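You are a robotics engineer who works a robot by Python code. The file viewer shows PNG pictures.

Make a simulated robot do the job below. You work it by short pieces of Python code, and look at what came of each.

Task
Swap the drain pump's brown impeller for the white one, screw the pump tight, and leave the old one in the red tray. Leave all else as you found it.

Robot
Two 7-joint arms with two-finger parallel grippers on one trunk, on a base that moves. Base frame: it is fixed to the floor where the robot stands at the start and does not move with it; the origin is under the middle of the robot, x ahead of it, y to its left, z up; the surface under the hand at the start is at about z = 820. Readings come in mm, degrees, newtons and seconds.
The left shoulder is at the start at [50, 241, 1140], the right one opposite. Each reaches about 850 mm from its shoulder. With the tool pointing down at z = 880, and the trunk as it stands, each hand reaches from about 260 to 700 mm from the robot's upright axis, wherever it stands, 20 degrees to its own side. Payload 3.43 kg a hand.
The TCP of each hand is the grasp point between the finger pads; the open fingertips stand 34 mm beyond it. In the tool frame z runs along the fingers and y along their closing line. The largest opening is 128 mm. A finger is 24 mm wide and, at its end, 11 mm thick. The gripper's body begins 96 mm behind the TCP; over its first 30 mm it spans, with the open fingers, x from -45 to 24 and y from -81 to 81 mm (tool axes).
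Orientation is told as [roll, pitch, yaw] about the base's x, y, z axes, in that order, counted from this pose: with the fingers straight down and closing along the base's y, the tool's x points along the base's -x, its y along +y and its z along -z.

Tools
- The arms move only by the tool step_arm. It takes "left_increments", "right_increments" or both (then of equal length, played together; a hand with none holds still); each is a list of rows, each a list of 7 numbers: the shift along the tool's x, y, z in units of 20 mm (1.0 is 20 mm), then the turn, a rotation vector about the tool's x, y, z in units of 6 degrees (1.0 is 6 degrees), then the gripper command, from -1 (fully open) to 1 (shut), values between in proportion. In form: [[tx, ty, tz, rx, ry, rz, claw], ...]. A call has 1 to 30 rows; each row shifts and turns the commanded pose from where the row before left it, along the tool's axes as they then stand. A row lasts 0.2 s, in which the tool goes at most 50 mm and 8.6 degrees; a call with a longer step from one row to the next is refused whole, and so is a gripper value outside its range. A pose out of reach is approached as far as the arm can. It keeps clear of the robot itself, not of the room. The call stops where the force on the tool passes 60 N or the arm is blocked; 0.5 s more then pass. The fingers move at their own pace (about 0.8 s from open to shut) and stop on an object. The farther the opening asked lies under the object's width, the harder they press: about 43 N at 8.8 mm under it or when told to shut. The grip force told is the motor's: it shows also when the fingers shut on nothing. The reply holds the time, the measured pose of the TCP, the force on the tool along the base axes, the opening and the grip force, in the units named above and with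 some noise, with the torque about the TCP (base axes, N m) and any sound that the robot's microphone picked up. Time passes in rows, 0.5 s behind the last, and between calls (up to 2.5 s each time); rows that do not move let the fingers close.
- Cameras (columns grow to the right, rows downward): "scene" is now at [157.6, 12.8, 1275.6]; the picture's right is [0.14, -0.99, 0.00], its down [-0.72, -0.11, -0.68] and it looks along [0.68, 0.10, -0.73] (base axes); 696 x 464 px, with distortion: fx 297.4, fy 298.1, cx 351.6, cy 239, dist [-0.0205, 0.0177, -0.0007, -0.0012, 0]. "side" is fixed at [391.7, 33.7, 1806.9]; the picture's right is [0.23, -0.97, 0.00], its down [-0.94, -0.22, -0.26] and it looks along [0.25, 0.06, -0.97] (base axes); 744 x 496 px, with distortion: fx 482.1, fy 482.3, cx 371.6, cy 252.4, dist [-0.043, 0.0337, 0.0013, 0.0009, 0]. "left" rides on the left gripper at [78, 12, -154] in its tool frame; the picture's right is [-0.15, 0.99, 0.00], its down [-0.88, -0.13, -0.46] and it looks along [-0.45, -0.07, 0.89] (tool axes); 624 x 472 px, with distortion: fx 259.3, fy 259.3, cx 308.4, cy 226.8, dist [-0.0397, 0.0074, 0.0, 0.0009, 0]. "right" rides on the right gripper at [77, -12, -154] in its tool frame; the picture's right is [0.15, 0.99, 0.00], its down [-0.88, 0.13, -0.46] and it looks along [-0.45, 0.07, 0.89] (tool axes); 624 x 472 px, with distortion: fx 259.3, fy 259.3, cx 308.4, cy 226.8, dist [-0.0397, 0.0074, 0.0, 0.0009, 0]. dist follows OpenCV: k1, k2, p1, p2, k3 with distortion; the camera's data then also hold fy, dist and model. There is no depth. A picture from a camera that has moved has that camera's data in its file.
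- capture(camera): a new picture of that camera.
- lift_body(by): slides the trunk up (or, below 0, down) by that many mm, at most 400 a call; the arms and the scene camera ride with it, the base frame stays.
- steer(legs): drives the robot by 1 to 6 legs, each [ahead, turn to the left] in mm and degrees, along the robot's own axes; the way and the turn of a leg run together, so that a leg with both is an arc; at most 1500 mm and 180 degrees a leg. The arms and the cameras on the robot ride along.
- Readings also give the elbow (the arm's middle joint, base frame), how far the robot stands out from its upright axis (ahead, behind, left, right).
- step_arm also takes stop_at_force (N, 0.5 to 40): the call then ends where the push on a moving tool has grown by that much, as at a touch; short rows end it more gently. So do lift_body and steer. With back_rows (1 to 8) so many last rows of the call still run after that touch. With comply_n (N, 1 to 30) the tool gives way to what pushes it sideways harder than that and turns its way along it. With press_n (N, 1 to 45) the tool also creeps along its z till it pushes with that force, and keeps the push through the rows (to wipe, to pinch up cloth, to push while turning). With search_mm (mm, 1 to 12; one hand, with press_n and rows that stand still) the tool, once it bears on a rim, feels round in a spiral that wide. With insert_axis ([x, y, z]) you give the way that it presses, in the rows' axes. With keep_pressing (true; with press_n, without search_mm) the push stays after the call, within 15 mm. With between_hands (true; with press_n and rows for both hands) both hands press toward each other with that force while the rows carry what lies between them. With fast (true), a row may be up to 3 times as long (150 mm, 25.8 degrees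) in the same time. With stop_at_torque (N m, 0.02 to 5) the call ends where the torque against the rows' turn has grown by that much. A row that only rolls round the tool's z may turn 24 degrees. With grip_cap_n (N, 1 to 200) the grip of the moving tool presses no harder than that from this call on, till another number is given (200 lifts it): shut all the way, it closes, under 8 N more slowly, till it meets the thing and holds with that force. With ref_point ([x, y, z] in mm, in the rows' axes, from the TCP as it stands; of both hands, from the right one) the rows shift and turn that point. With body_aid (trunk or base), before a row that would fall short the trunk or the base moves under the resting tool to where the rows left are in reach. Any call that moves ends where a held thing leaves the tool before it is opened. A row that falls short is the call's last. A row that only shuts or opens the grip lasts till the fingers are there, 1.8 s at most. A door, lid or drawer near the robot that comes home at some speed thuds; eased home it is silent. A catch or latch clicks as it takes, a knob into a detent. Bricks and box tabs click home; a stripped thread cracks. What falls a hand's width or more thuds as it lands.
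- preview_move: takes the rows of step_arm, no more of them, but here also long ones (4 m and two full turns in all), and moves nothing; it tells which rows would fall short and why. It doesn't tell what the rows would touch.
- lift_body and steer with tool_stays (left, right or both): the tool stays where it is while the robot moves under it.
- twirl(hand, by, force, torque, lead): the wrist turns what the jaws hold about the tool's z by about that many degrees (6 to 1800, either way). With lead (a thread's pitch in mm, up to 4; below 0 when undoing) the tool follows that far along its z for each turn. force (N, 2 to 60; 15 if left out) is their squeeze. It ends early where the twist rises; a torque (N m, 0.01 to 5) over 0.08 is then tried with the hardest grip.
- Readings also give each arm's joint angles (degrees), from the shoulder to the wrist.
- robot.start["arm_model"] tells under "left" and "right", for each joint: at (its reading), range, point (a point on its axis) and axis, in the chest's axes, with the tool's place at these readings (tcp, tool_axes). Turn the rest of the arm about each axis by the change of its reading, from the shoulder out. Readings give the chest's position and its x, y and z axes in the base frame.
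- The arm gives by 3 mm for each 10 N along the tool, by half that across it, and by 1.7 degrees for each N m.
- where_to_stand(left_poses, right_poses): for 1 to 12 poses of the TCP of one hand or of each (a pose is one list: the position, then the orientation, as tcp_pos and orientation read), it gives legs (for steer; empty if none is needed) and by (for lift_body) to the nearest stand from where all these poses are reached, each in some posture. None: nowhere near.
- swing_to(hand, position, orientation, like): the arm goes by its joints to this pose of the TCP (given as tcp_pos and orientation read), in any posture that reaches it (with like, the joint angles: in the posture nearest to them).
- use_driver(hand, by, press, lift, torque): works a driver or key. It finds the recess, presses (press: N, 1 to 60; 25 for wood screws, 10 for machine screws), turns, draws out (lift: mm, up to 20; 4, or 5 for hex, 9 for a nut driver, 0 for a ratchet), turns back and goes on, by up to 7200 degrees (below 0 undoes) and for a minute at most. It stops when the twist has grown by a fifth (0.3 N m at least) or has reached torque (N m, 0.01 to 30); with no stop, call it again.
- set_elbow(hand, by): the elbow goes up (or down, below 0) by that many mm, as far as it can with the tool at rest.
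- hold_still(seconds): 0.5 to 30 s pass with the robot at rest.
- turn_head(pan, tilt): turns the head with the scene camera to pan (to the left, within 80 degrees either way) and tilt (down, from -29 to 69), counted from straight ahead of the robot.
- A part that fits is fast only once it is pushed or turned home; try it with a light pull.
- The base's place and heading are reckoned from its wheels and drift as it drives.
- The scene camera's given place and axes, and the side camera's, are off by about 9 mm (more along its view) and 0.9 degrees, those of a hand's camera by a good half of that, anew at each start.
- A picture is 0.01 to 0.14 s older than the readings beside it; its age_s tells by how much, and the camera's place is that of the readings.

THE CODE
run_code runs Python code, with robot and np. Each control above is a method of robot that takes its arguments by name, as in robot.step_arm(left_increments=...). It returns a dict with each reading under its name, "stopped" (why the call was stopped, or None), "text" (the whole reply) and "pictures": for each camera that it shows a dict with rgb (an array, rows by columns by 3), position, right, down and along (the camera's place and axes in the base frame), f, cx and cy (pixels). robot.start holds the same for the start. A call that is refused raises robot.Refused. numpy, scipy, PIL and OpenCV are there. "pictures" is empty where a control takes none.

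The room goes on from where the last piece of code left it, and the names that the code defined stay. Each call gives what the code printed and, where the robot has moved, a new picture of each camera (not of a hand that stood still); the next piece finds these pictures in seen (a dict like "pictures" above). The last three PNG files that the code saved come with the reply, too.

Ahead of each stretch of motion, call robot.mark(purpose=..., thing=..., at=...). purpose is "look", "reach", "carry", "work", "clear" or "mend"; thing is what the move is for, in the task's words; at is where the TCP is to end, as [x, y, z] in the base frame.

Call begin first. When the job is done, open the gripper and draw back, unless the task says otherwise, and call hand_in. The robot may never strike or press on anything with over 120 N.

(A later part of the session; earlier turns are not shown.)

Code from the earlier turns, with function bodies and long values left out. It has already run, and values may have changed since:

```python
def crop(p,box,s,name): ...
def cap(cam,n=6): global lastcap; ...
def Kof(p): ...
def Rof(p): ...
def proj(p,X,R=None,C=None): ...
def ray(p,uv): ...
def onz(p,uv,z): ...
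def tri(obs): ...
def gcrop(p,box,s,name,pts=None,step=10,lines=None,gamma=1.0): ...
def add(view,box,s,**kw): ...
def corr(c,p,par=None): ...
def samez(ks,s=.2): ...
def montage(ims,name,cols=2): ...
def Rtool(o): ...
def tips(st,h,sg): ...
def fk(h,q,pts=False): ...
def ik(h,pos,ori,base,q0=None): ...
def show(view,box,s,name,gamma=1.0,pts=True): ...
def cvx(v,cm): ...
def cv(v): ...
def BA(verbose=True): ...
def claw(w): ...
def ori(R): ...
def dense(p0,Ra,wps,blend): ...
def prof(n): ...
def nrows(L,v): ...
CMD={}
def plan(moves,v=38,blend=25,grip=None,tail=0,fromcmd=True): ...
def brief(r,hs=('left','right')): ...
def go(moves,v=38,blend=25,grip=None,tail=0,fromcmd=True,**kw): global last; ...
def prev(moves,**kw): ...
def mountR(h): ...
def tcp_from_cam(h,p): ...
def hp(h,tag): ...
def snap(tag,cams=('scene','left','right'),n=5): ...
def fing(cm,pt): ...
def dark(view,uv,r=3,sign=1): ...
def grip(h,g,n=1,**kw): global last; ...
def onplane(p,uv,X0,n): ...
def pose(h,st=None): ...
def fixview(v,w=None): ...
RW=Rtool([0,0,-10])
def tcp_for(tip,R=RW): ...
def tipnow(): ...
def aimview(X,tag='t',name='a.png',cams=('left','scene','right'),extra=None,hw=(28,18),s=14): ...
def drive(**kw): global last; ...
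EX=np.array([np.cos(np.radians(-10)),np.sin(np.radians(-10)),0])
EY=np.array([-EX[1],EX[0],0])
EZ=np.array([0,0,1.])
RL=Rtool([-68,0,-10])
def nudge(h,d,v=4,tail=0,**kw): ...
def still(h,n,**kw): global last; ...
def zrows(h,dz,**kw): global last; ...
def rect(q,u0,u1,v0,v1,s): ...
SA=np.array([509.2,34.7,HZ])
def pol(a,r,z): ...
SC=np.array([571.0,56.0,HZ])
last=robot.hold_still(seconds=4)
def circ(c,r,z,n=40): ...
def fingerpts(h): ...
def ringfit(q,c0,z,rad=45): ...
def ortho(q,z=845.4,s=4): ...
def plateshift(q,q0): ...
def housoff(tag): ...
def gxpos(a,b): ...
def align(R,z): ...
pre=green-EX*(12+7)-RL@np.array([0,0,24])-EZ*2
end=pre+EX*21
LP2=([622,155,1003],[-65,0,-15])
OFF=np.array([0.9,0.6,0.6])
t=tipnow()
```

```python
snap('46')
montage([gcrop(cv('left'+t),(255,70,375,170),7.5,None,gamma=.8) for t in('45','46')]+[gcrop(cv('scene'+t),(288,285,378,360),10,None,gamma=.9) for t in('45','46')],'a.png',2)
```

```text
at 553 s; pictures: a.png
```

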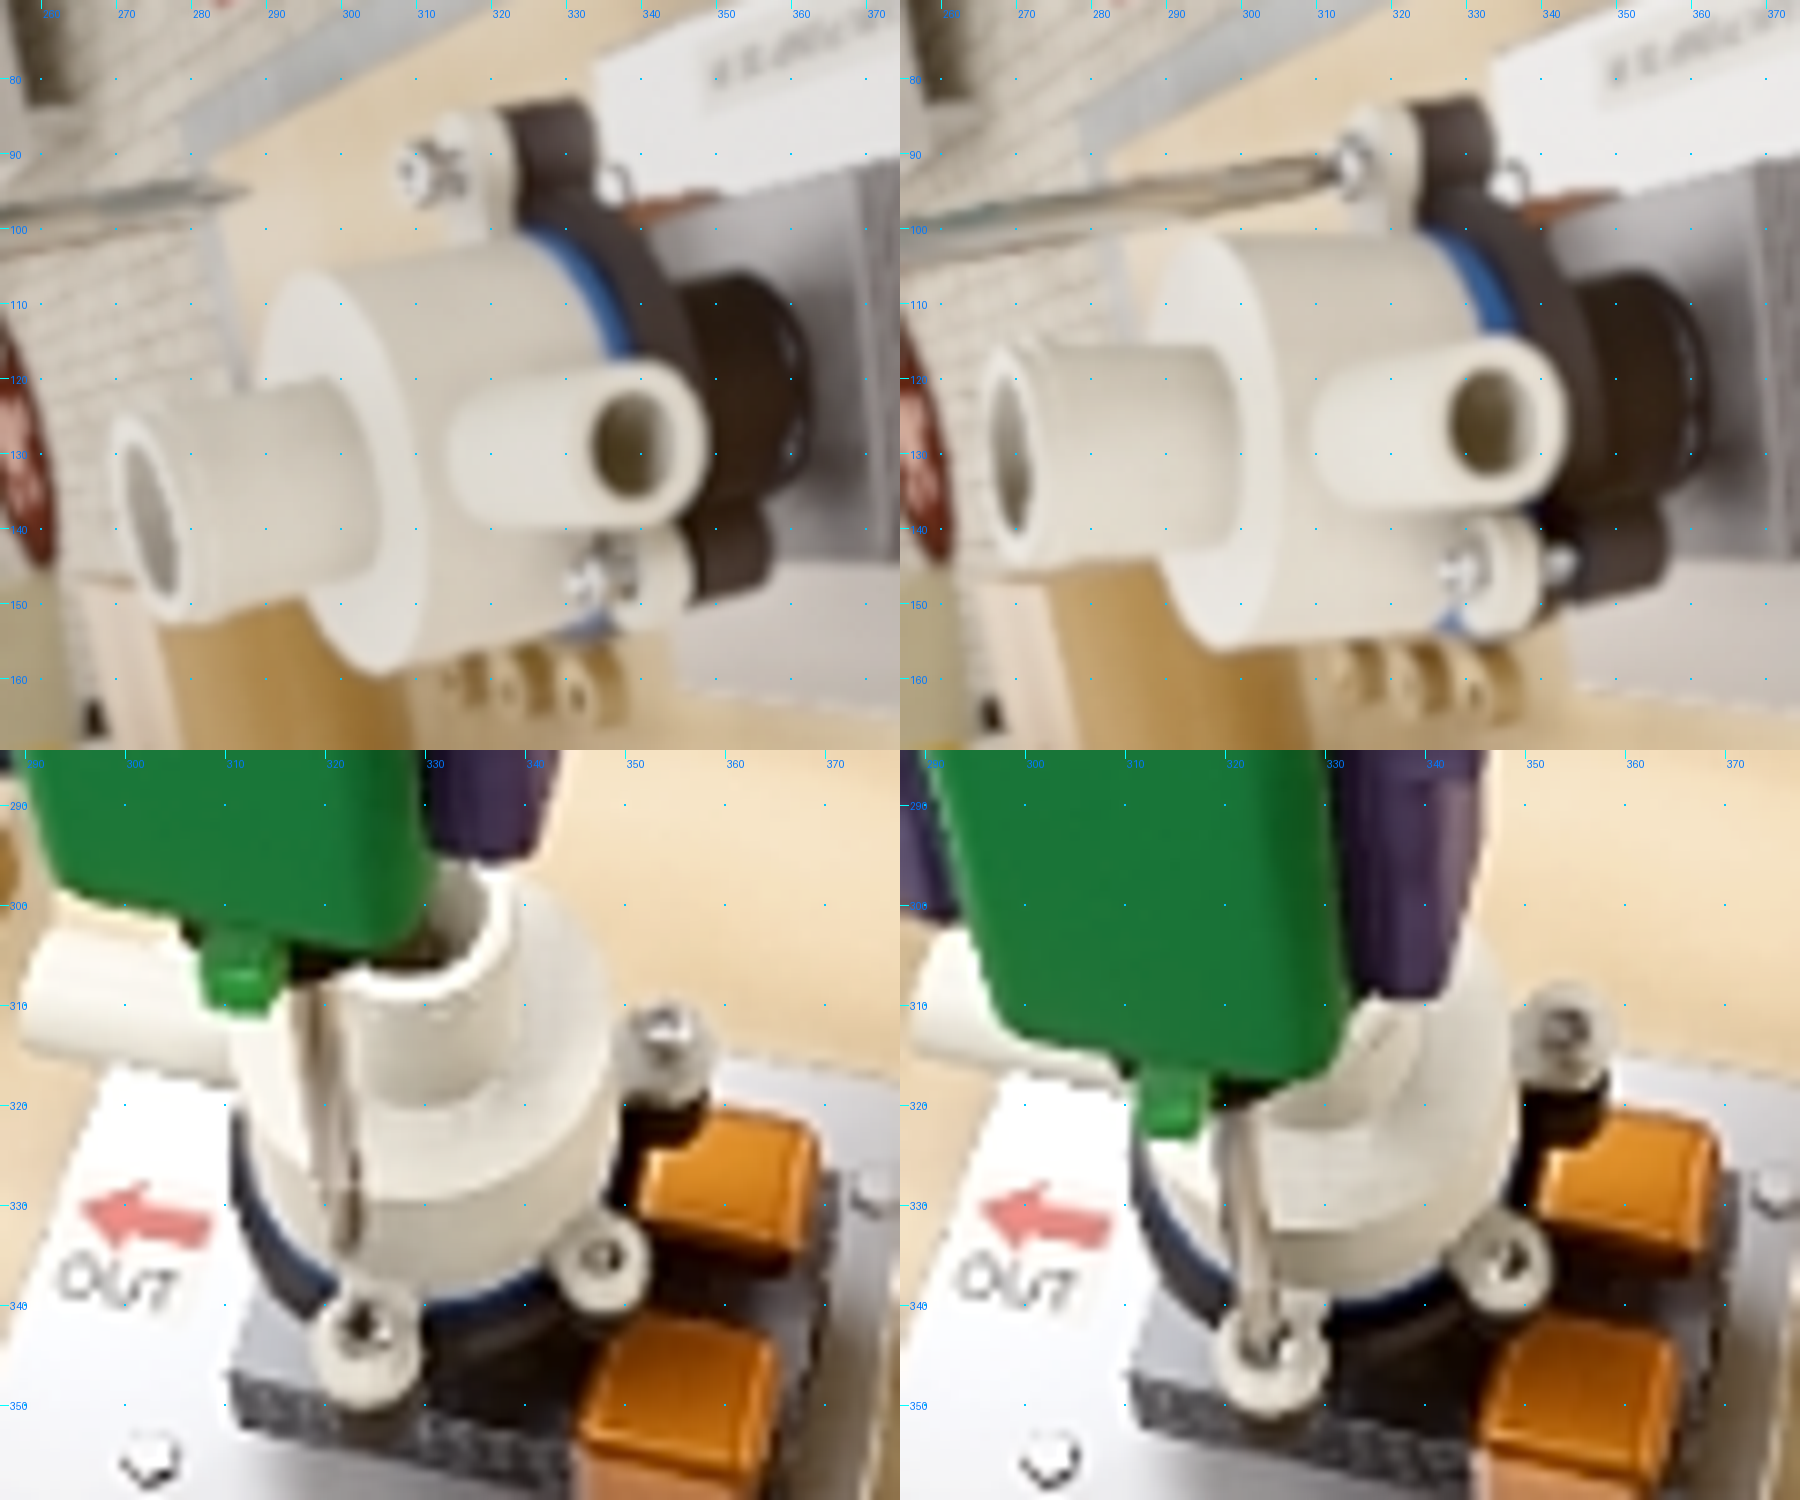

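```python
def flip(sign):
    # sign +1: push the red end toward the robot; -1: push the green end away
    p,R=pose('right'); ax=R[:,0].copy(); ax[2]=0; ax/=np.linalg.norm(ax)
    e=p+R@np.array([-0.7-sign*31.2,-0.4,55.7])
    pre=e-sign*ax*19-RL@np.array([0,0,24])-EZ*2
    return pre,pre+sign*ax*20.5
pre,end=flip(1); print(pre,end)
robot.mark(purpose="mend",thing="push the driver's bar to reverse",at=[float(x) for x in end])
go({'left':[(pre+EY*55+EX*4,RL),(pre,RL)]},v=32)
if not last['stopped']: go({'left':[(end,RL)]},v=3,stop_at_force=8)
brief(last,['right'])
if 'heard' in last:
    p,R=CMD['left'] if 'left' in CMD else pose('left')
    LP3=(p+EX*14+EY*62,RL)
    robot.mark(purpose="clear",thing="left hand from the driver's bar",at=[float(x) for x in LP3[0]])
    go({'left':[(p+EX*12+EY*5,RL),LP3]},v=26,blend=8,tail=2)
brief(last,['right']); print(tipnow())
snap('47'); L=cv('left47'); u,v=np.round(proj(L,SA)[0]).astype(int); BOXA=(u-70,v-25,u+50,v+95)
gcrop(L,BOXA,8,'a.png',pts=proj(L,[SA,SA+[0,0,5]]))
```

```text
[ 563.63   48.83 1023.95] [ 543.37   51.93 1023.95]
t 555.1 stopped: None chest [153.4, -7.6, 1201.3]
  left [564.6, 48.9, 1022.2] [-67.9, 0.0, -10.1] F [-0.5, -0.2, 0.7] T [0.0, 0.03, 0.0] w 0.1 33.3
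   left joints allow a turn about the tool's z of [200.0, -170.0]
t 557.0 stopped: None chest [153.6, -7.6, 1201.3]
  left [545.4, 52.3, 1021.8] [-67.9, -0.2, -9.8] F [2.9, -1.3, 0.3] T [0.01, -0.01, 0.11] w 0.1 33.1
   left joints allow a turn about the tool's z of [200.0, -170.0]
   heard click
t 557.0 stopped: None chest [153.6, -7.6, 1201.3]
  right [509.7, 34.8, 1073.1] [0.3, 0.4, -8.9] F [-1.1, 0.2, -4.5] T [0.0, -0.02, 0.07] w 42.0 42.7
   left joints allow a turn about the tool's z of [200.0, -170.0]
   heard click
t 558.3 stopped: None chest [153.4, -7.7, 1201.3]
  left [568.4, 110.4, 1020.8] [-67.8, -0.1, -9.9] F [0.7, 0.1, 0.6] T [-0.02, 0.05, -0.01] w 0.1 33.2
   left_mean force [-0.06, 0.11, 0.21]
   right_mean force [-0.32, 0.39, -5.24]
   left joints allow a turn about the tool's z of [200.0, -180.0]
t 558.3 stopped: None chest [153.4, -7.7, 1201.3]
  right [509.9, 34.7, 1073.2] [0.3, 0.4, -8.9] F [-0.4, -0.2, -5.2] T [0.07, 0.05, 0.08] w 42.0 42.6
   left_mean force [-0.06, 0.11, 0.21]
   right_mean force [-0.32, 0.39, -5.24]
   left joints allow a turn about the tool's z of [200.0, -180.0]
[509.71  34.86 915.8 ]
at 558 s; pictures: scene, left, side, a.png
```

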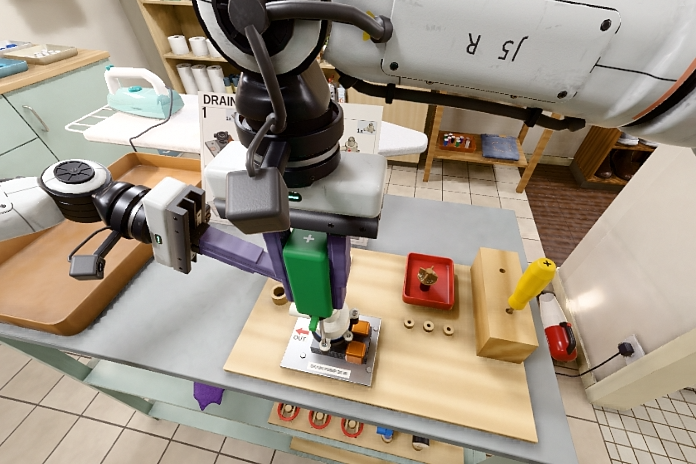

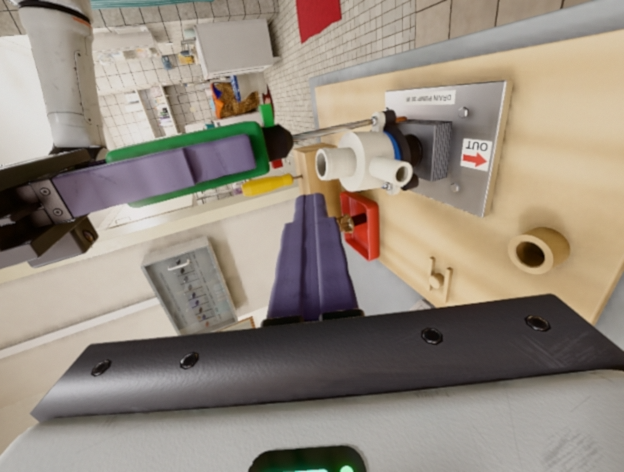

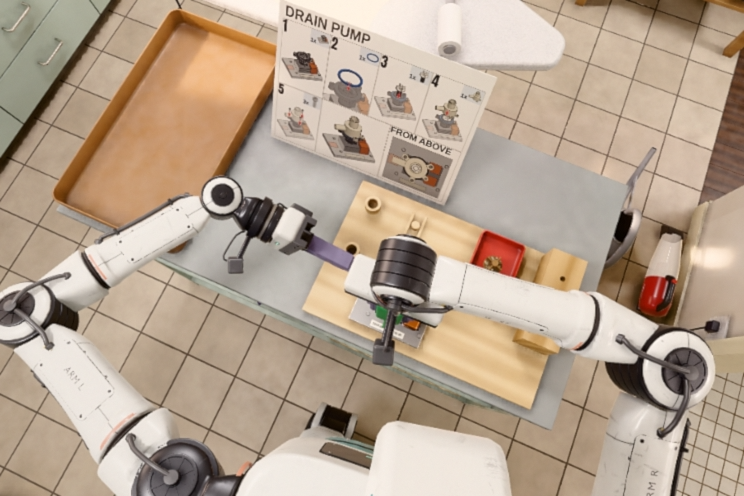

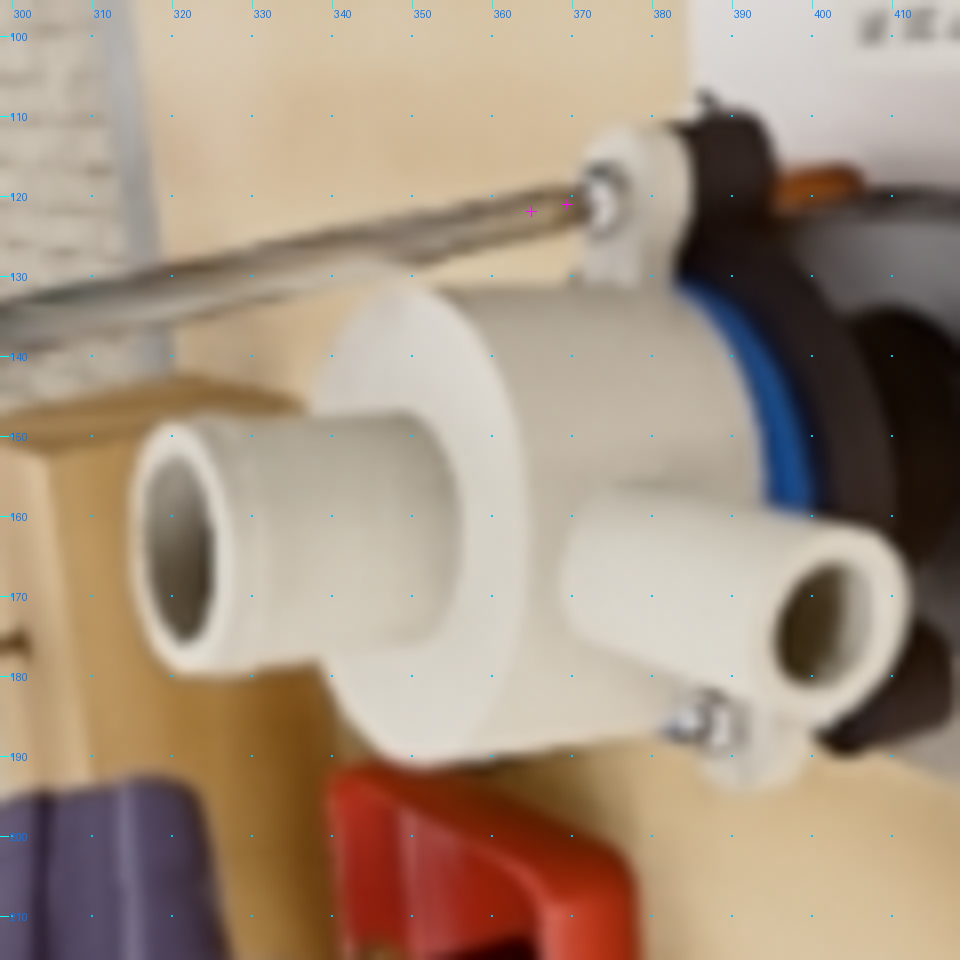

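```python
robot.mark(purpose="mend",thing="ease the front screw off",at=[float(x) for x in tcp_for(SA)])
zrows('right',[2.6,2.6,0,-.2,-.2,-.2,-.2,-3,-2.5,0,0]); print(tipnow())
snap('48')
montage([gcrop(cv('left'+t),BOXA,7,None) for t in('47','48')],'a.png',2)
montage([gcrop(cv('scene'+t),(288,285,378,360),10,None,gamma=.9) for t in('45','48')],'b.png',2)
```

```text
t 560.6 stopped: None chest [153.6, -7.6, 1201.2]
  right [509.9, 34.8, 1073.1] [0.3, 0.4, -8.8] F [0.3, 0.0, -7.8] T [0.02, 0.03, 0.13] w 42.0 43.1
   left_mean force [0.41, -0.44, 0.13]
   right_mean force [-0.46, -0.2, -7.68]
   right joints allow a turn about the tool's z of [290.0, -90.0]
[509.67  34.84 915.7 ]
at 561 s; pictures: scene, side, a.png, b.png
```

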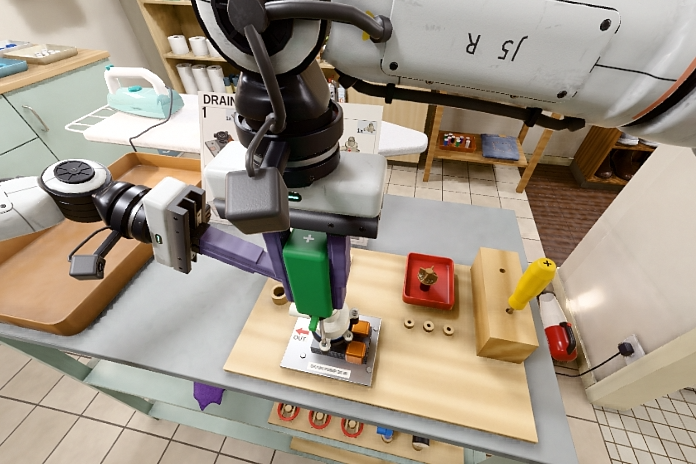

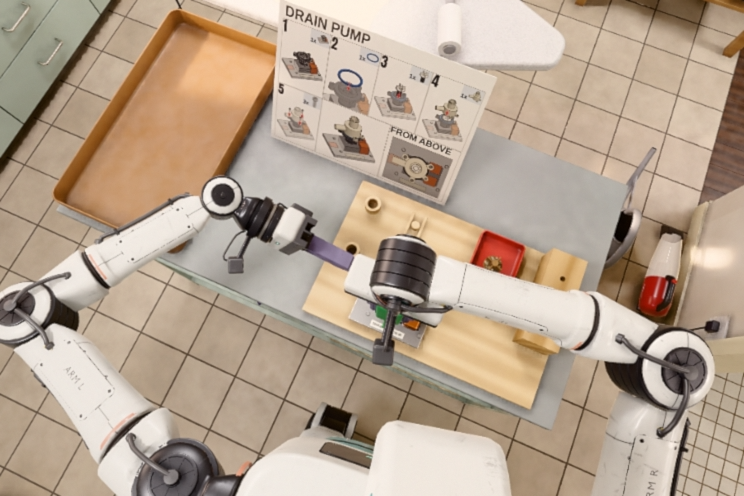

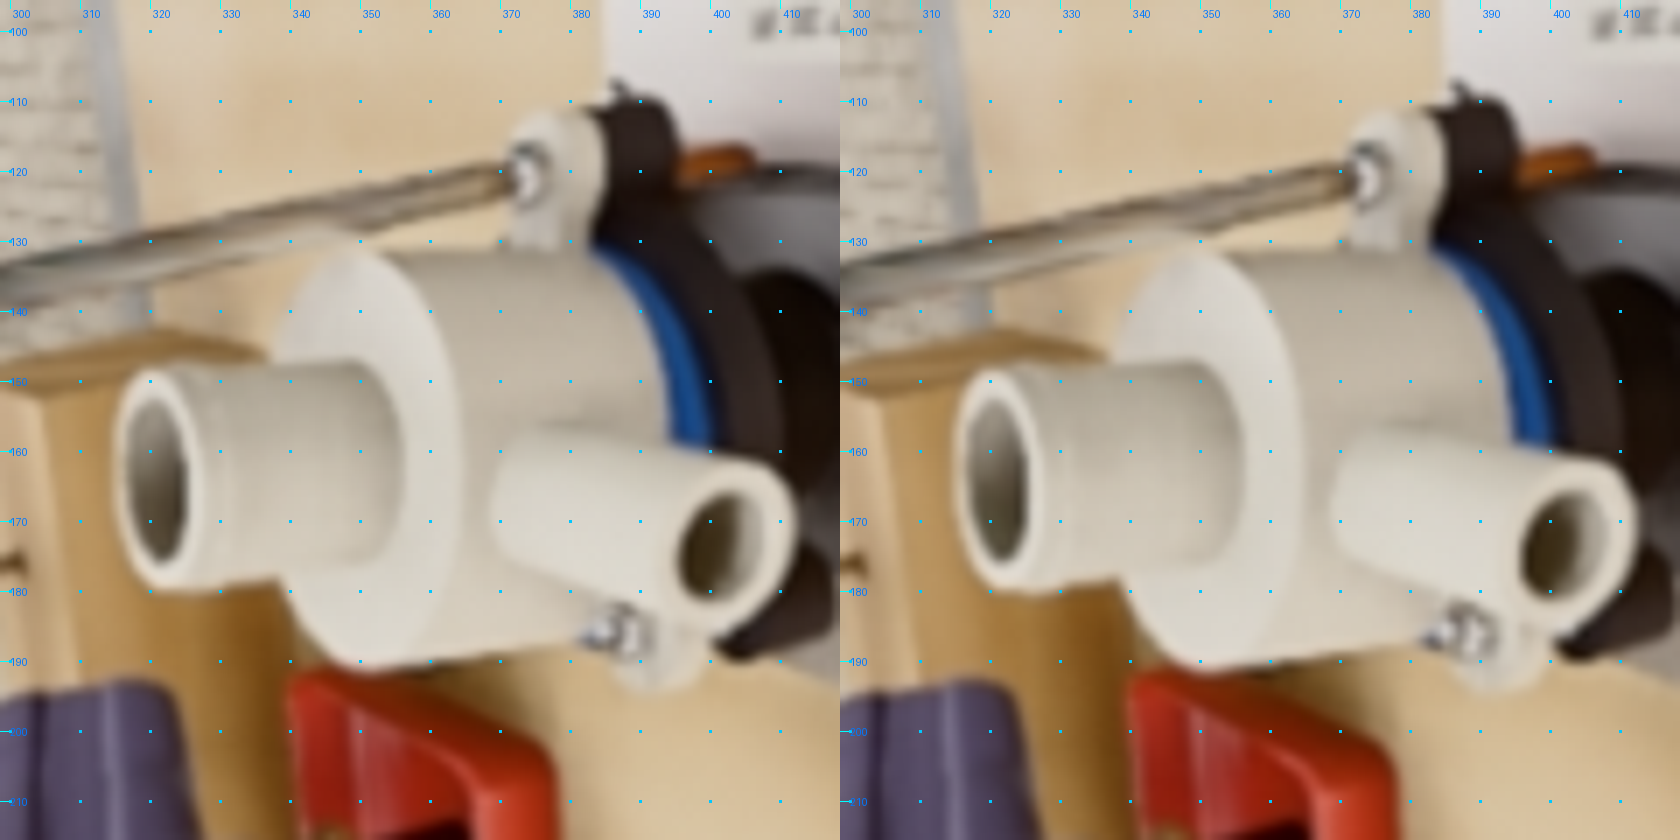

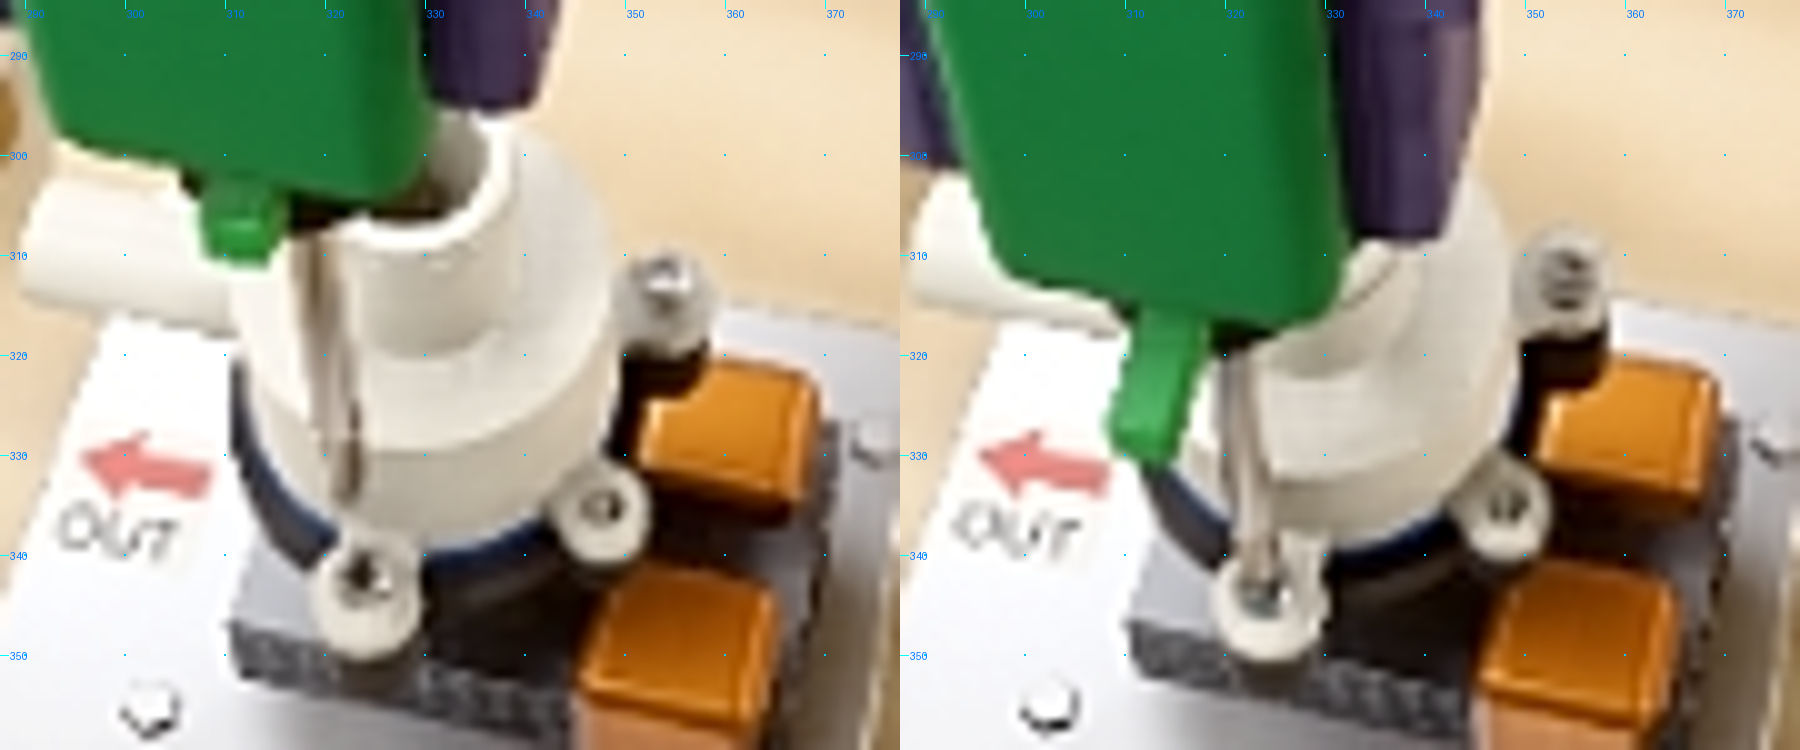

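```python
zrows('right',[4.7,4.7,0,-.2,-.2,-.2,-.2,-4.5,-4,0,0]); print(tipnow())
snap('49')
montage([gcrop(cv('left'+t),BOXA,7,None) for t in('47','49')],'a.png',2)
montage([gcrop(cv('scene'+t),(288,285,378,360),10,None,gamma=.9) for t in('45','49')],'b.png',2)
```

```text
t 562.9 stopped: None chest [153.2, -7.7, 1201.3]
  right [509.2, 34.8, 1074.6] [0.3, 0.2, -9.0] F [-0.5, -0.5, -3.5] T [0.0, -0.03, -0.01] w 42.0 42.7
   left_mean force [-0.02, 0.22, 0.69]
   right_mean force [0.13, 0.23, -3.63]
   right joints allow a turn about the tool's z of [290.0, -90.0]
[509.23  35.14 917.15]
at 563 s; pictures: scene, side, a.png, b.png
```

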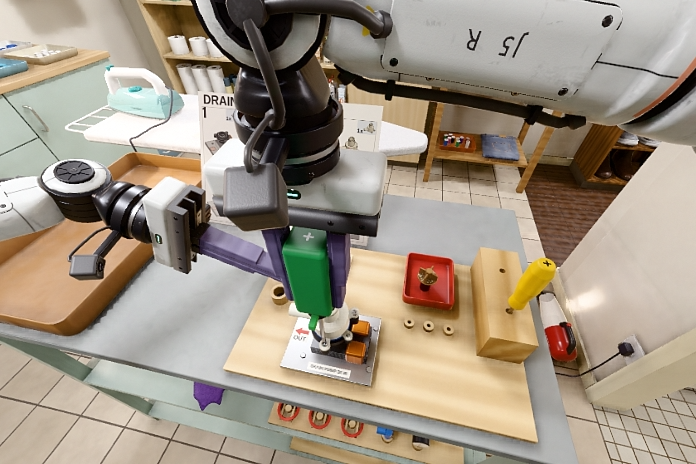

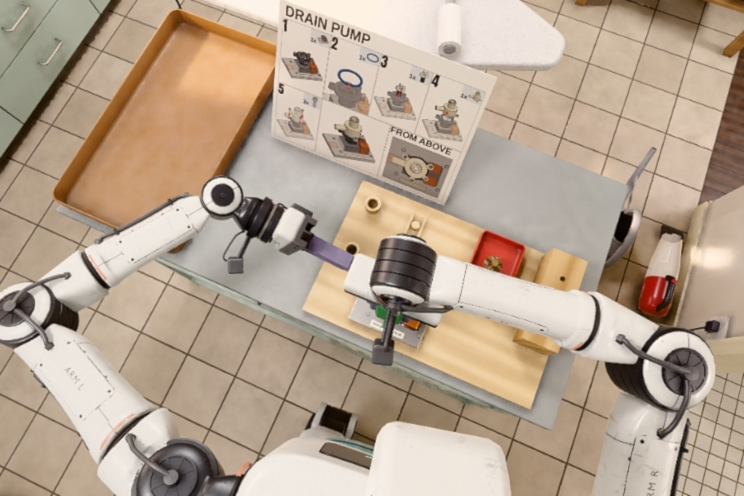

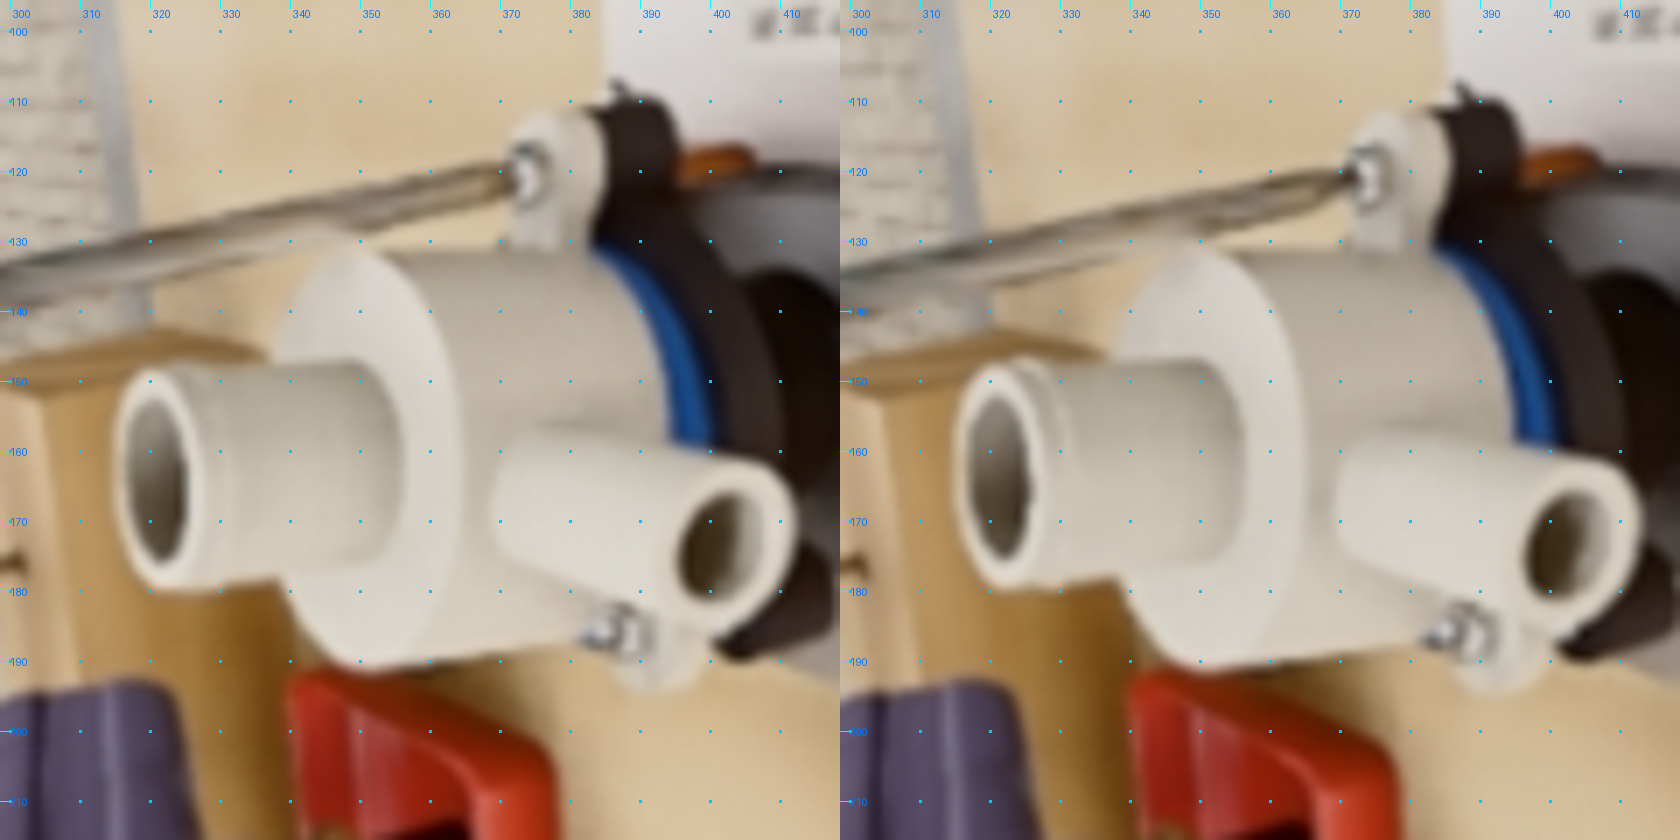

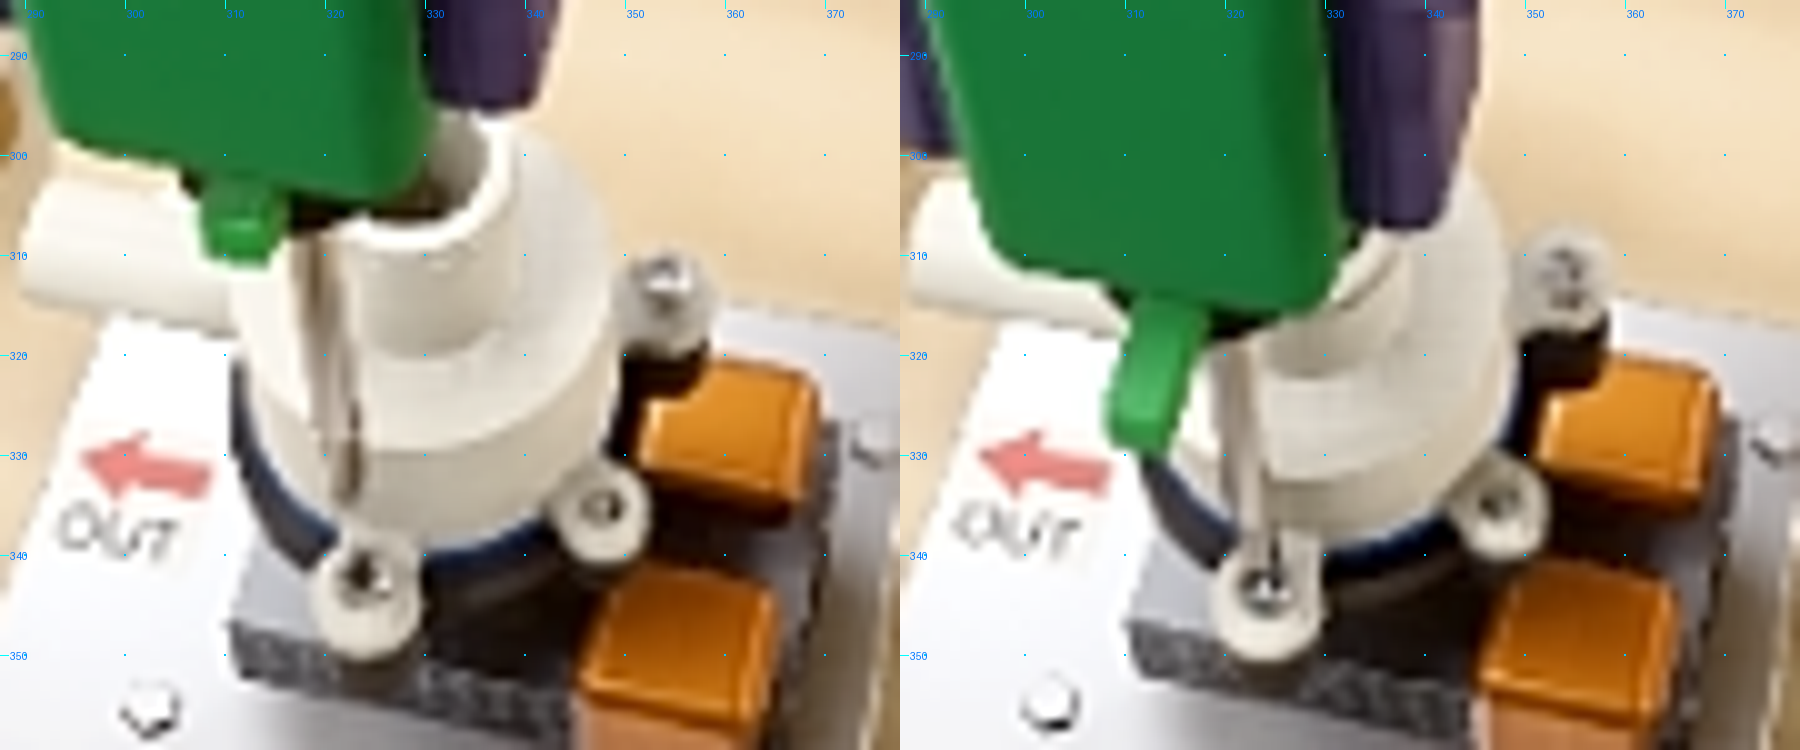

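```python
for i in range(6):
    still('right',8 if i==0 else 2,press_n=15); t=tipnow(); print(t)
    if t[2]>916.5 or last['stopped']: break
zrows('right',[-4,-4]); print(tipnow())
snap('50')
montage([gcrop(cv('left'+t),BOXA,7,None) for t in('47','50')],'a.png',2)
montage([gcrop(cv('scene'+t),(288,285,378,360),10,None,gamma=.9) for t in('45','50')],'b.png',2)
```

```text
t 564.9 stopped: None chest [151.5, -7.2, 1201.8]
  right [507.7, 34.9, 1075.6] [0.3, 0.1, -9.1] F [0.2, -0.3, 14.2] T [-0.11, 0.01, -0.03] w 42.0 43.0
   left_mean force [0.08, 0.08, 0.05]
   right_mean force [-0.49, -0.95, 11.95]
   right joints allow a turn about the tool's z of [290.0, -90.0]
[508.17  35.31 918.2 ]
t 565.5 stopped: None chest [152.4, -6.5, 1199.9]
  right [508.4, 34.5, 1075.1] [0.3, 0.2, -9.1] F [0.7, 0.4, -2.5] T [0.01, -0.02, 0.0] w 42.0 42.7
   right joints allow a turn about the tool's z of [290.0, -90.0]
[508.71  34.67 917.7 ]
at 566 s; pictures: scene, side, a.png, b.png
```

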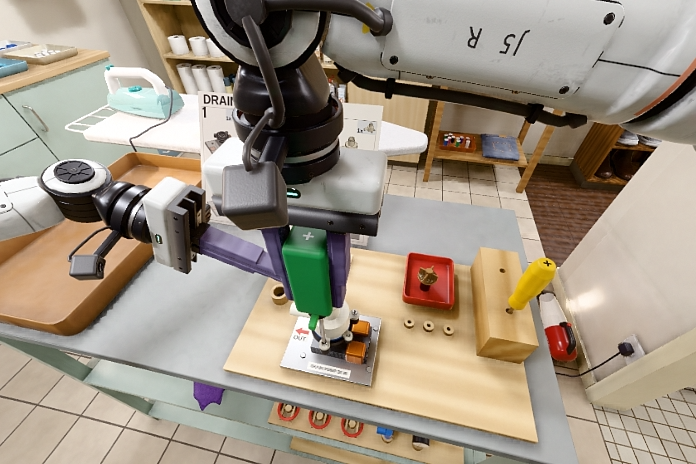

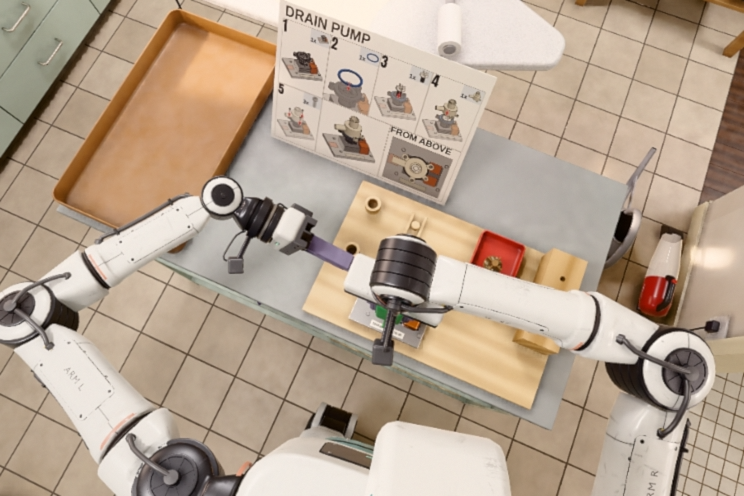

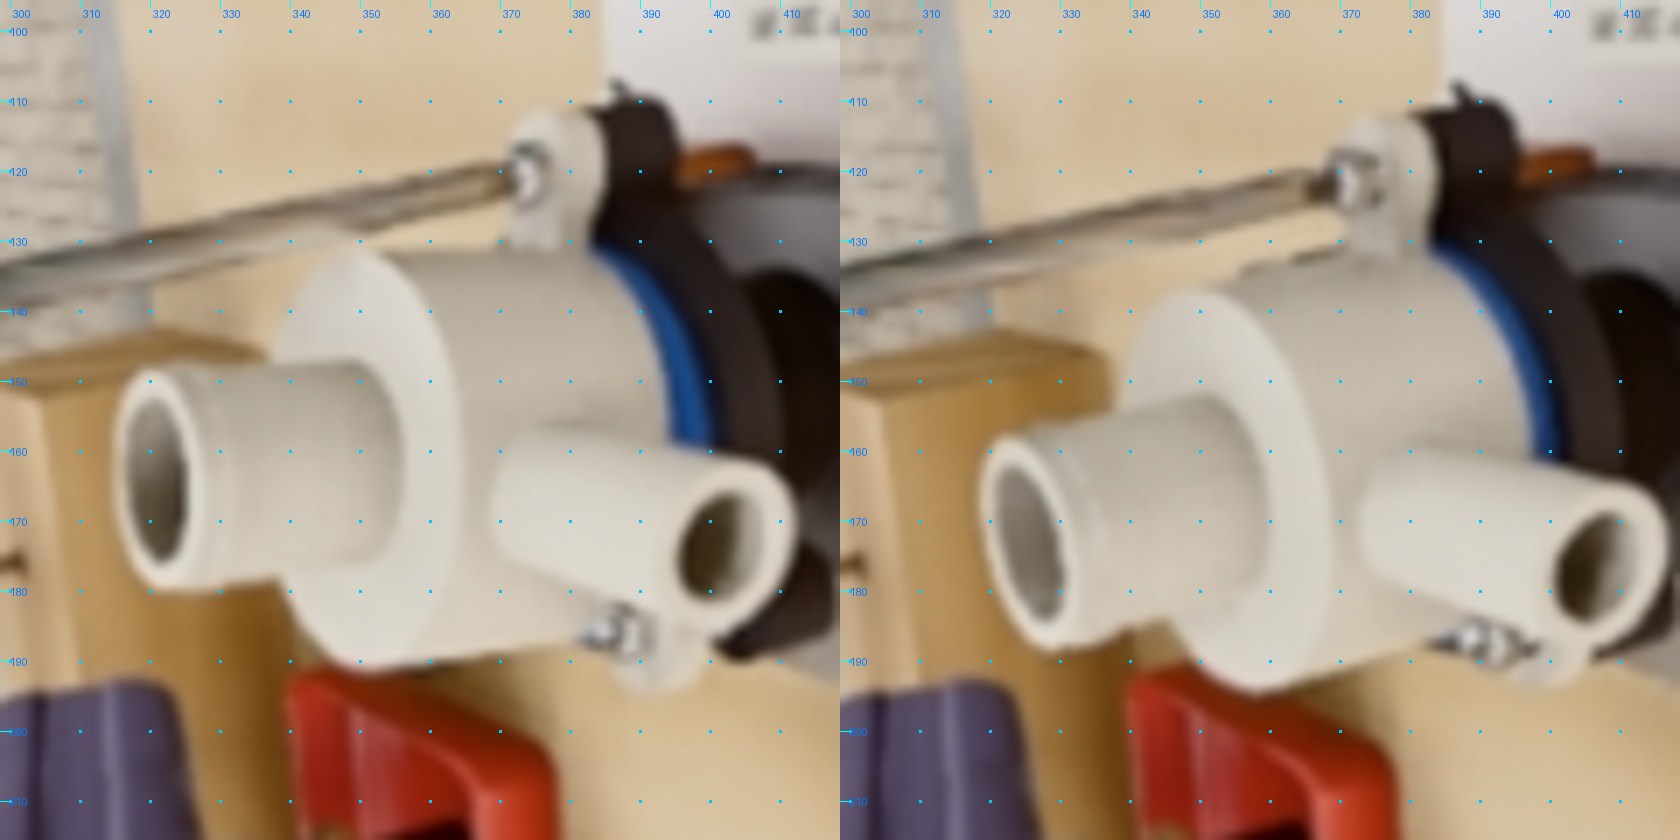

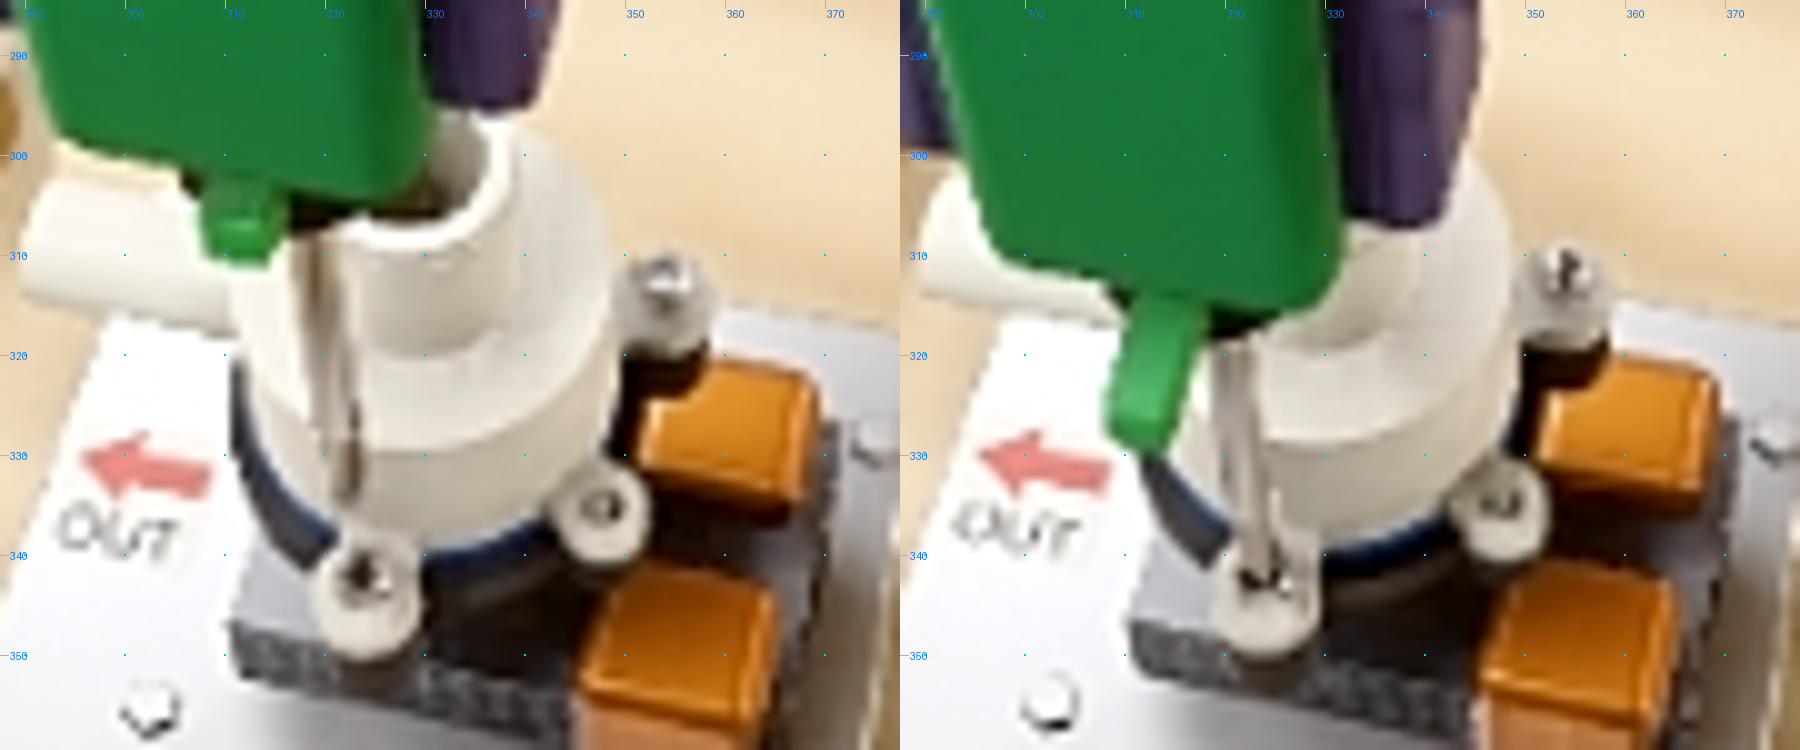

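```python
pre,end=flip(-1); print(pre,end)
robot.mark(purpose="mend",thing="push the driver's bar back to tighten",at=[float(x) for x in end])
go({'left':[([545,128,1024],RL),(pre+EY*70-EX*3,RL),(pre,RL)]},v=32,blend=16)
if not last['stopped']: go({'left':[(end,RL)]},v=3,stop_at_force=8)
brief(last,['right'])
if 'heard' in last:
    p,R=CMD['left'] if 'left' in CMD else pose('left')
    robot.mark(purpose="clear",thing="left hand from the driver's bar",at=LP2[0])
    go({'left':[(p-EX*14+EY*8,RL),(p-EX*8+EY*95,RL),LP2]},v=32,blend=14)
snap('51'); print(tipnow())
gcrop(cv('left51'),(160,55,380,175),6,'a.png')
montage([gcrop(cv('left'+t),(285,75,365,165),10,None,gamma=.8) for t in('45','51')],'b.png',2)
```

```text
[ 463.12   64.05 1026.52] [ 483.37   60.86 1026.52]
t 567.6 stopped: None chest [152.2, -6.6, 1201.1]
  left [462.1, 65.7, 1025.8] [-68.0, 0.0, -10.0] F [0.1, -0.1, -0.1] T [-0.01, 0.01, -0.01] w 0.1 32.7
   left joints allow a turn about the tool's z of [190.0, -170.0]
t 569.6 stopped: None chest [151.9, -6.6, 1201.1]
  left [481.9, 60.7, 1024.2] [-67.9, 0.1, -10.3] F [-5.5, 0.2, 0.9] T [0.01, 0.06, -0.13] w 0.1 33.4
   left joints allow a turn about the tool's z of [190.0, -170.0]
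   heard click
t 569.6 stopped: None chest [151.9, -6.6, 1201.1]
  right [509.1, 35.0, 1074.9] [0.3, 0.5, -8.7] F [2.0, 0.7, -4.0] T [0.03, 0.17, -0.05] w 42.0 43.2
   left joints allow a turn about the tool's z of [190.0, -170.0]
   heard click
t 572.0 stopped: None chest [151.9, -6.9, 1201.4]
  left [622.4, 155.1, 1003.1] [-64.9, 0.0, -15.0] F [0.0, -0.3, -0.4] T [0.06, -0.01, 0.0] w 0.1 33.2
   left joints allow a turn about the tool's z of [180.0, -180.0]
[508.91  35.23 917.38]
at 572 s; pictures: scene, left, side, a.png, b.png
```

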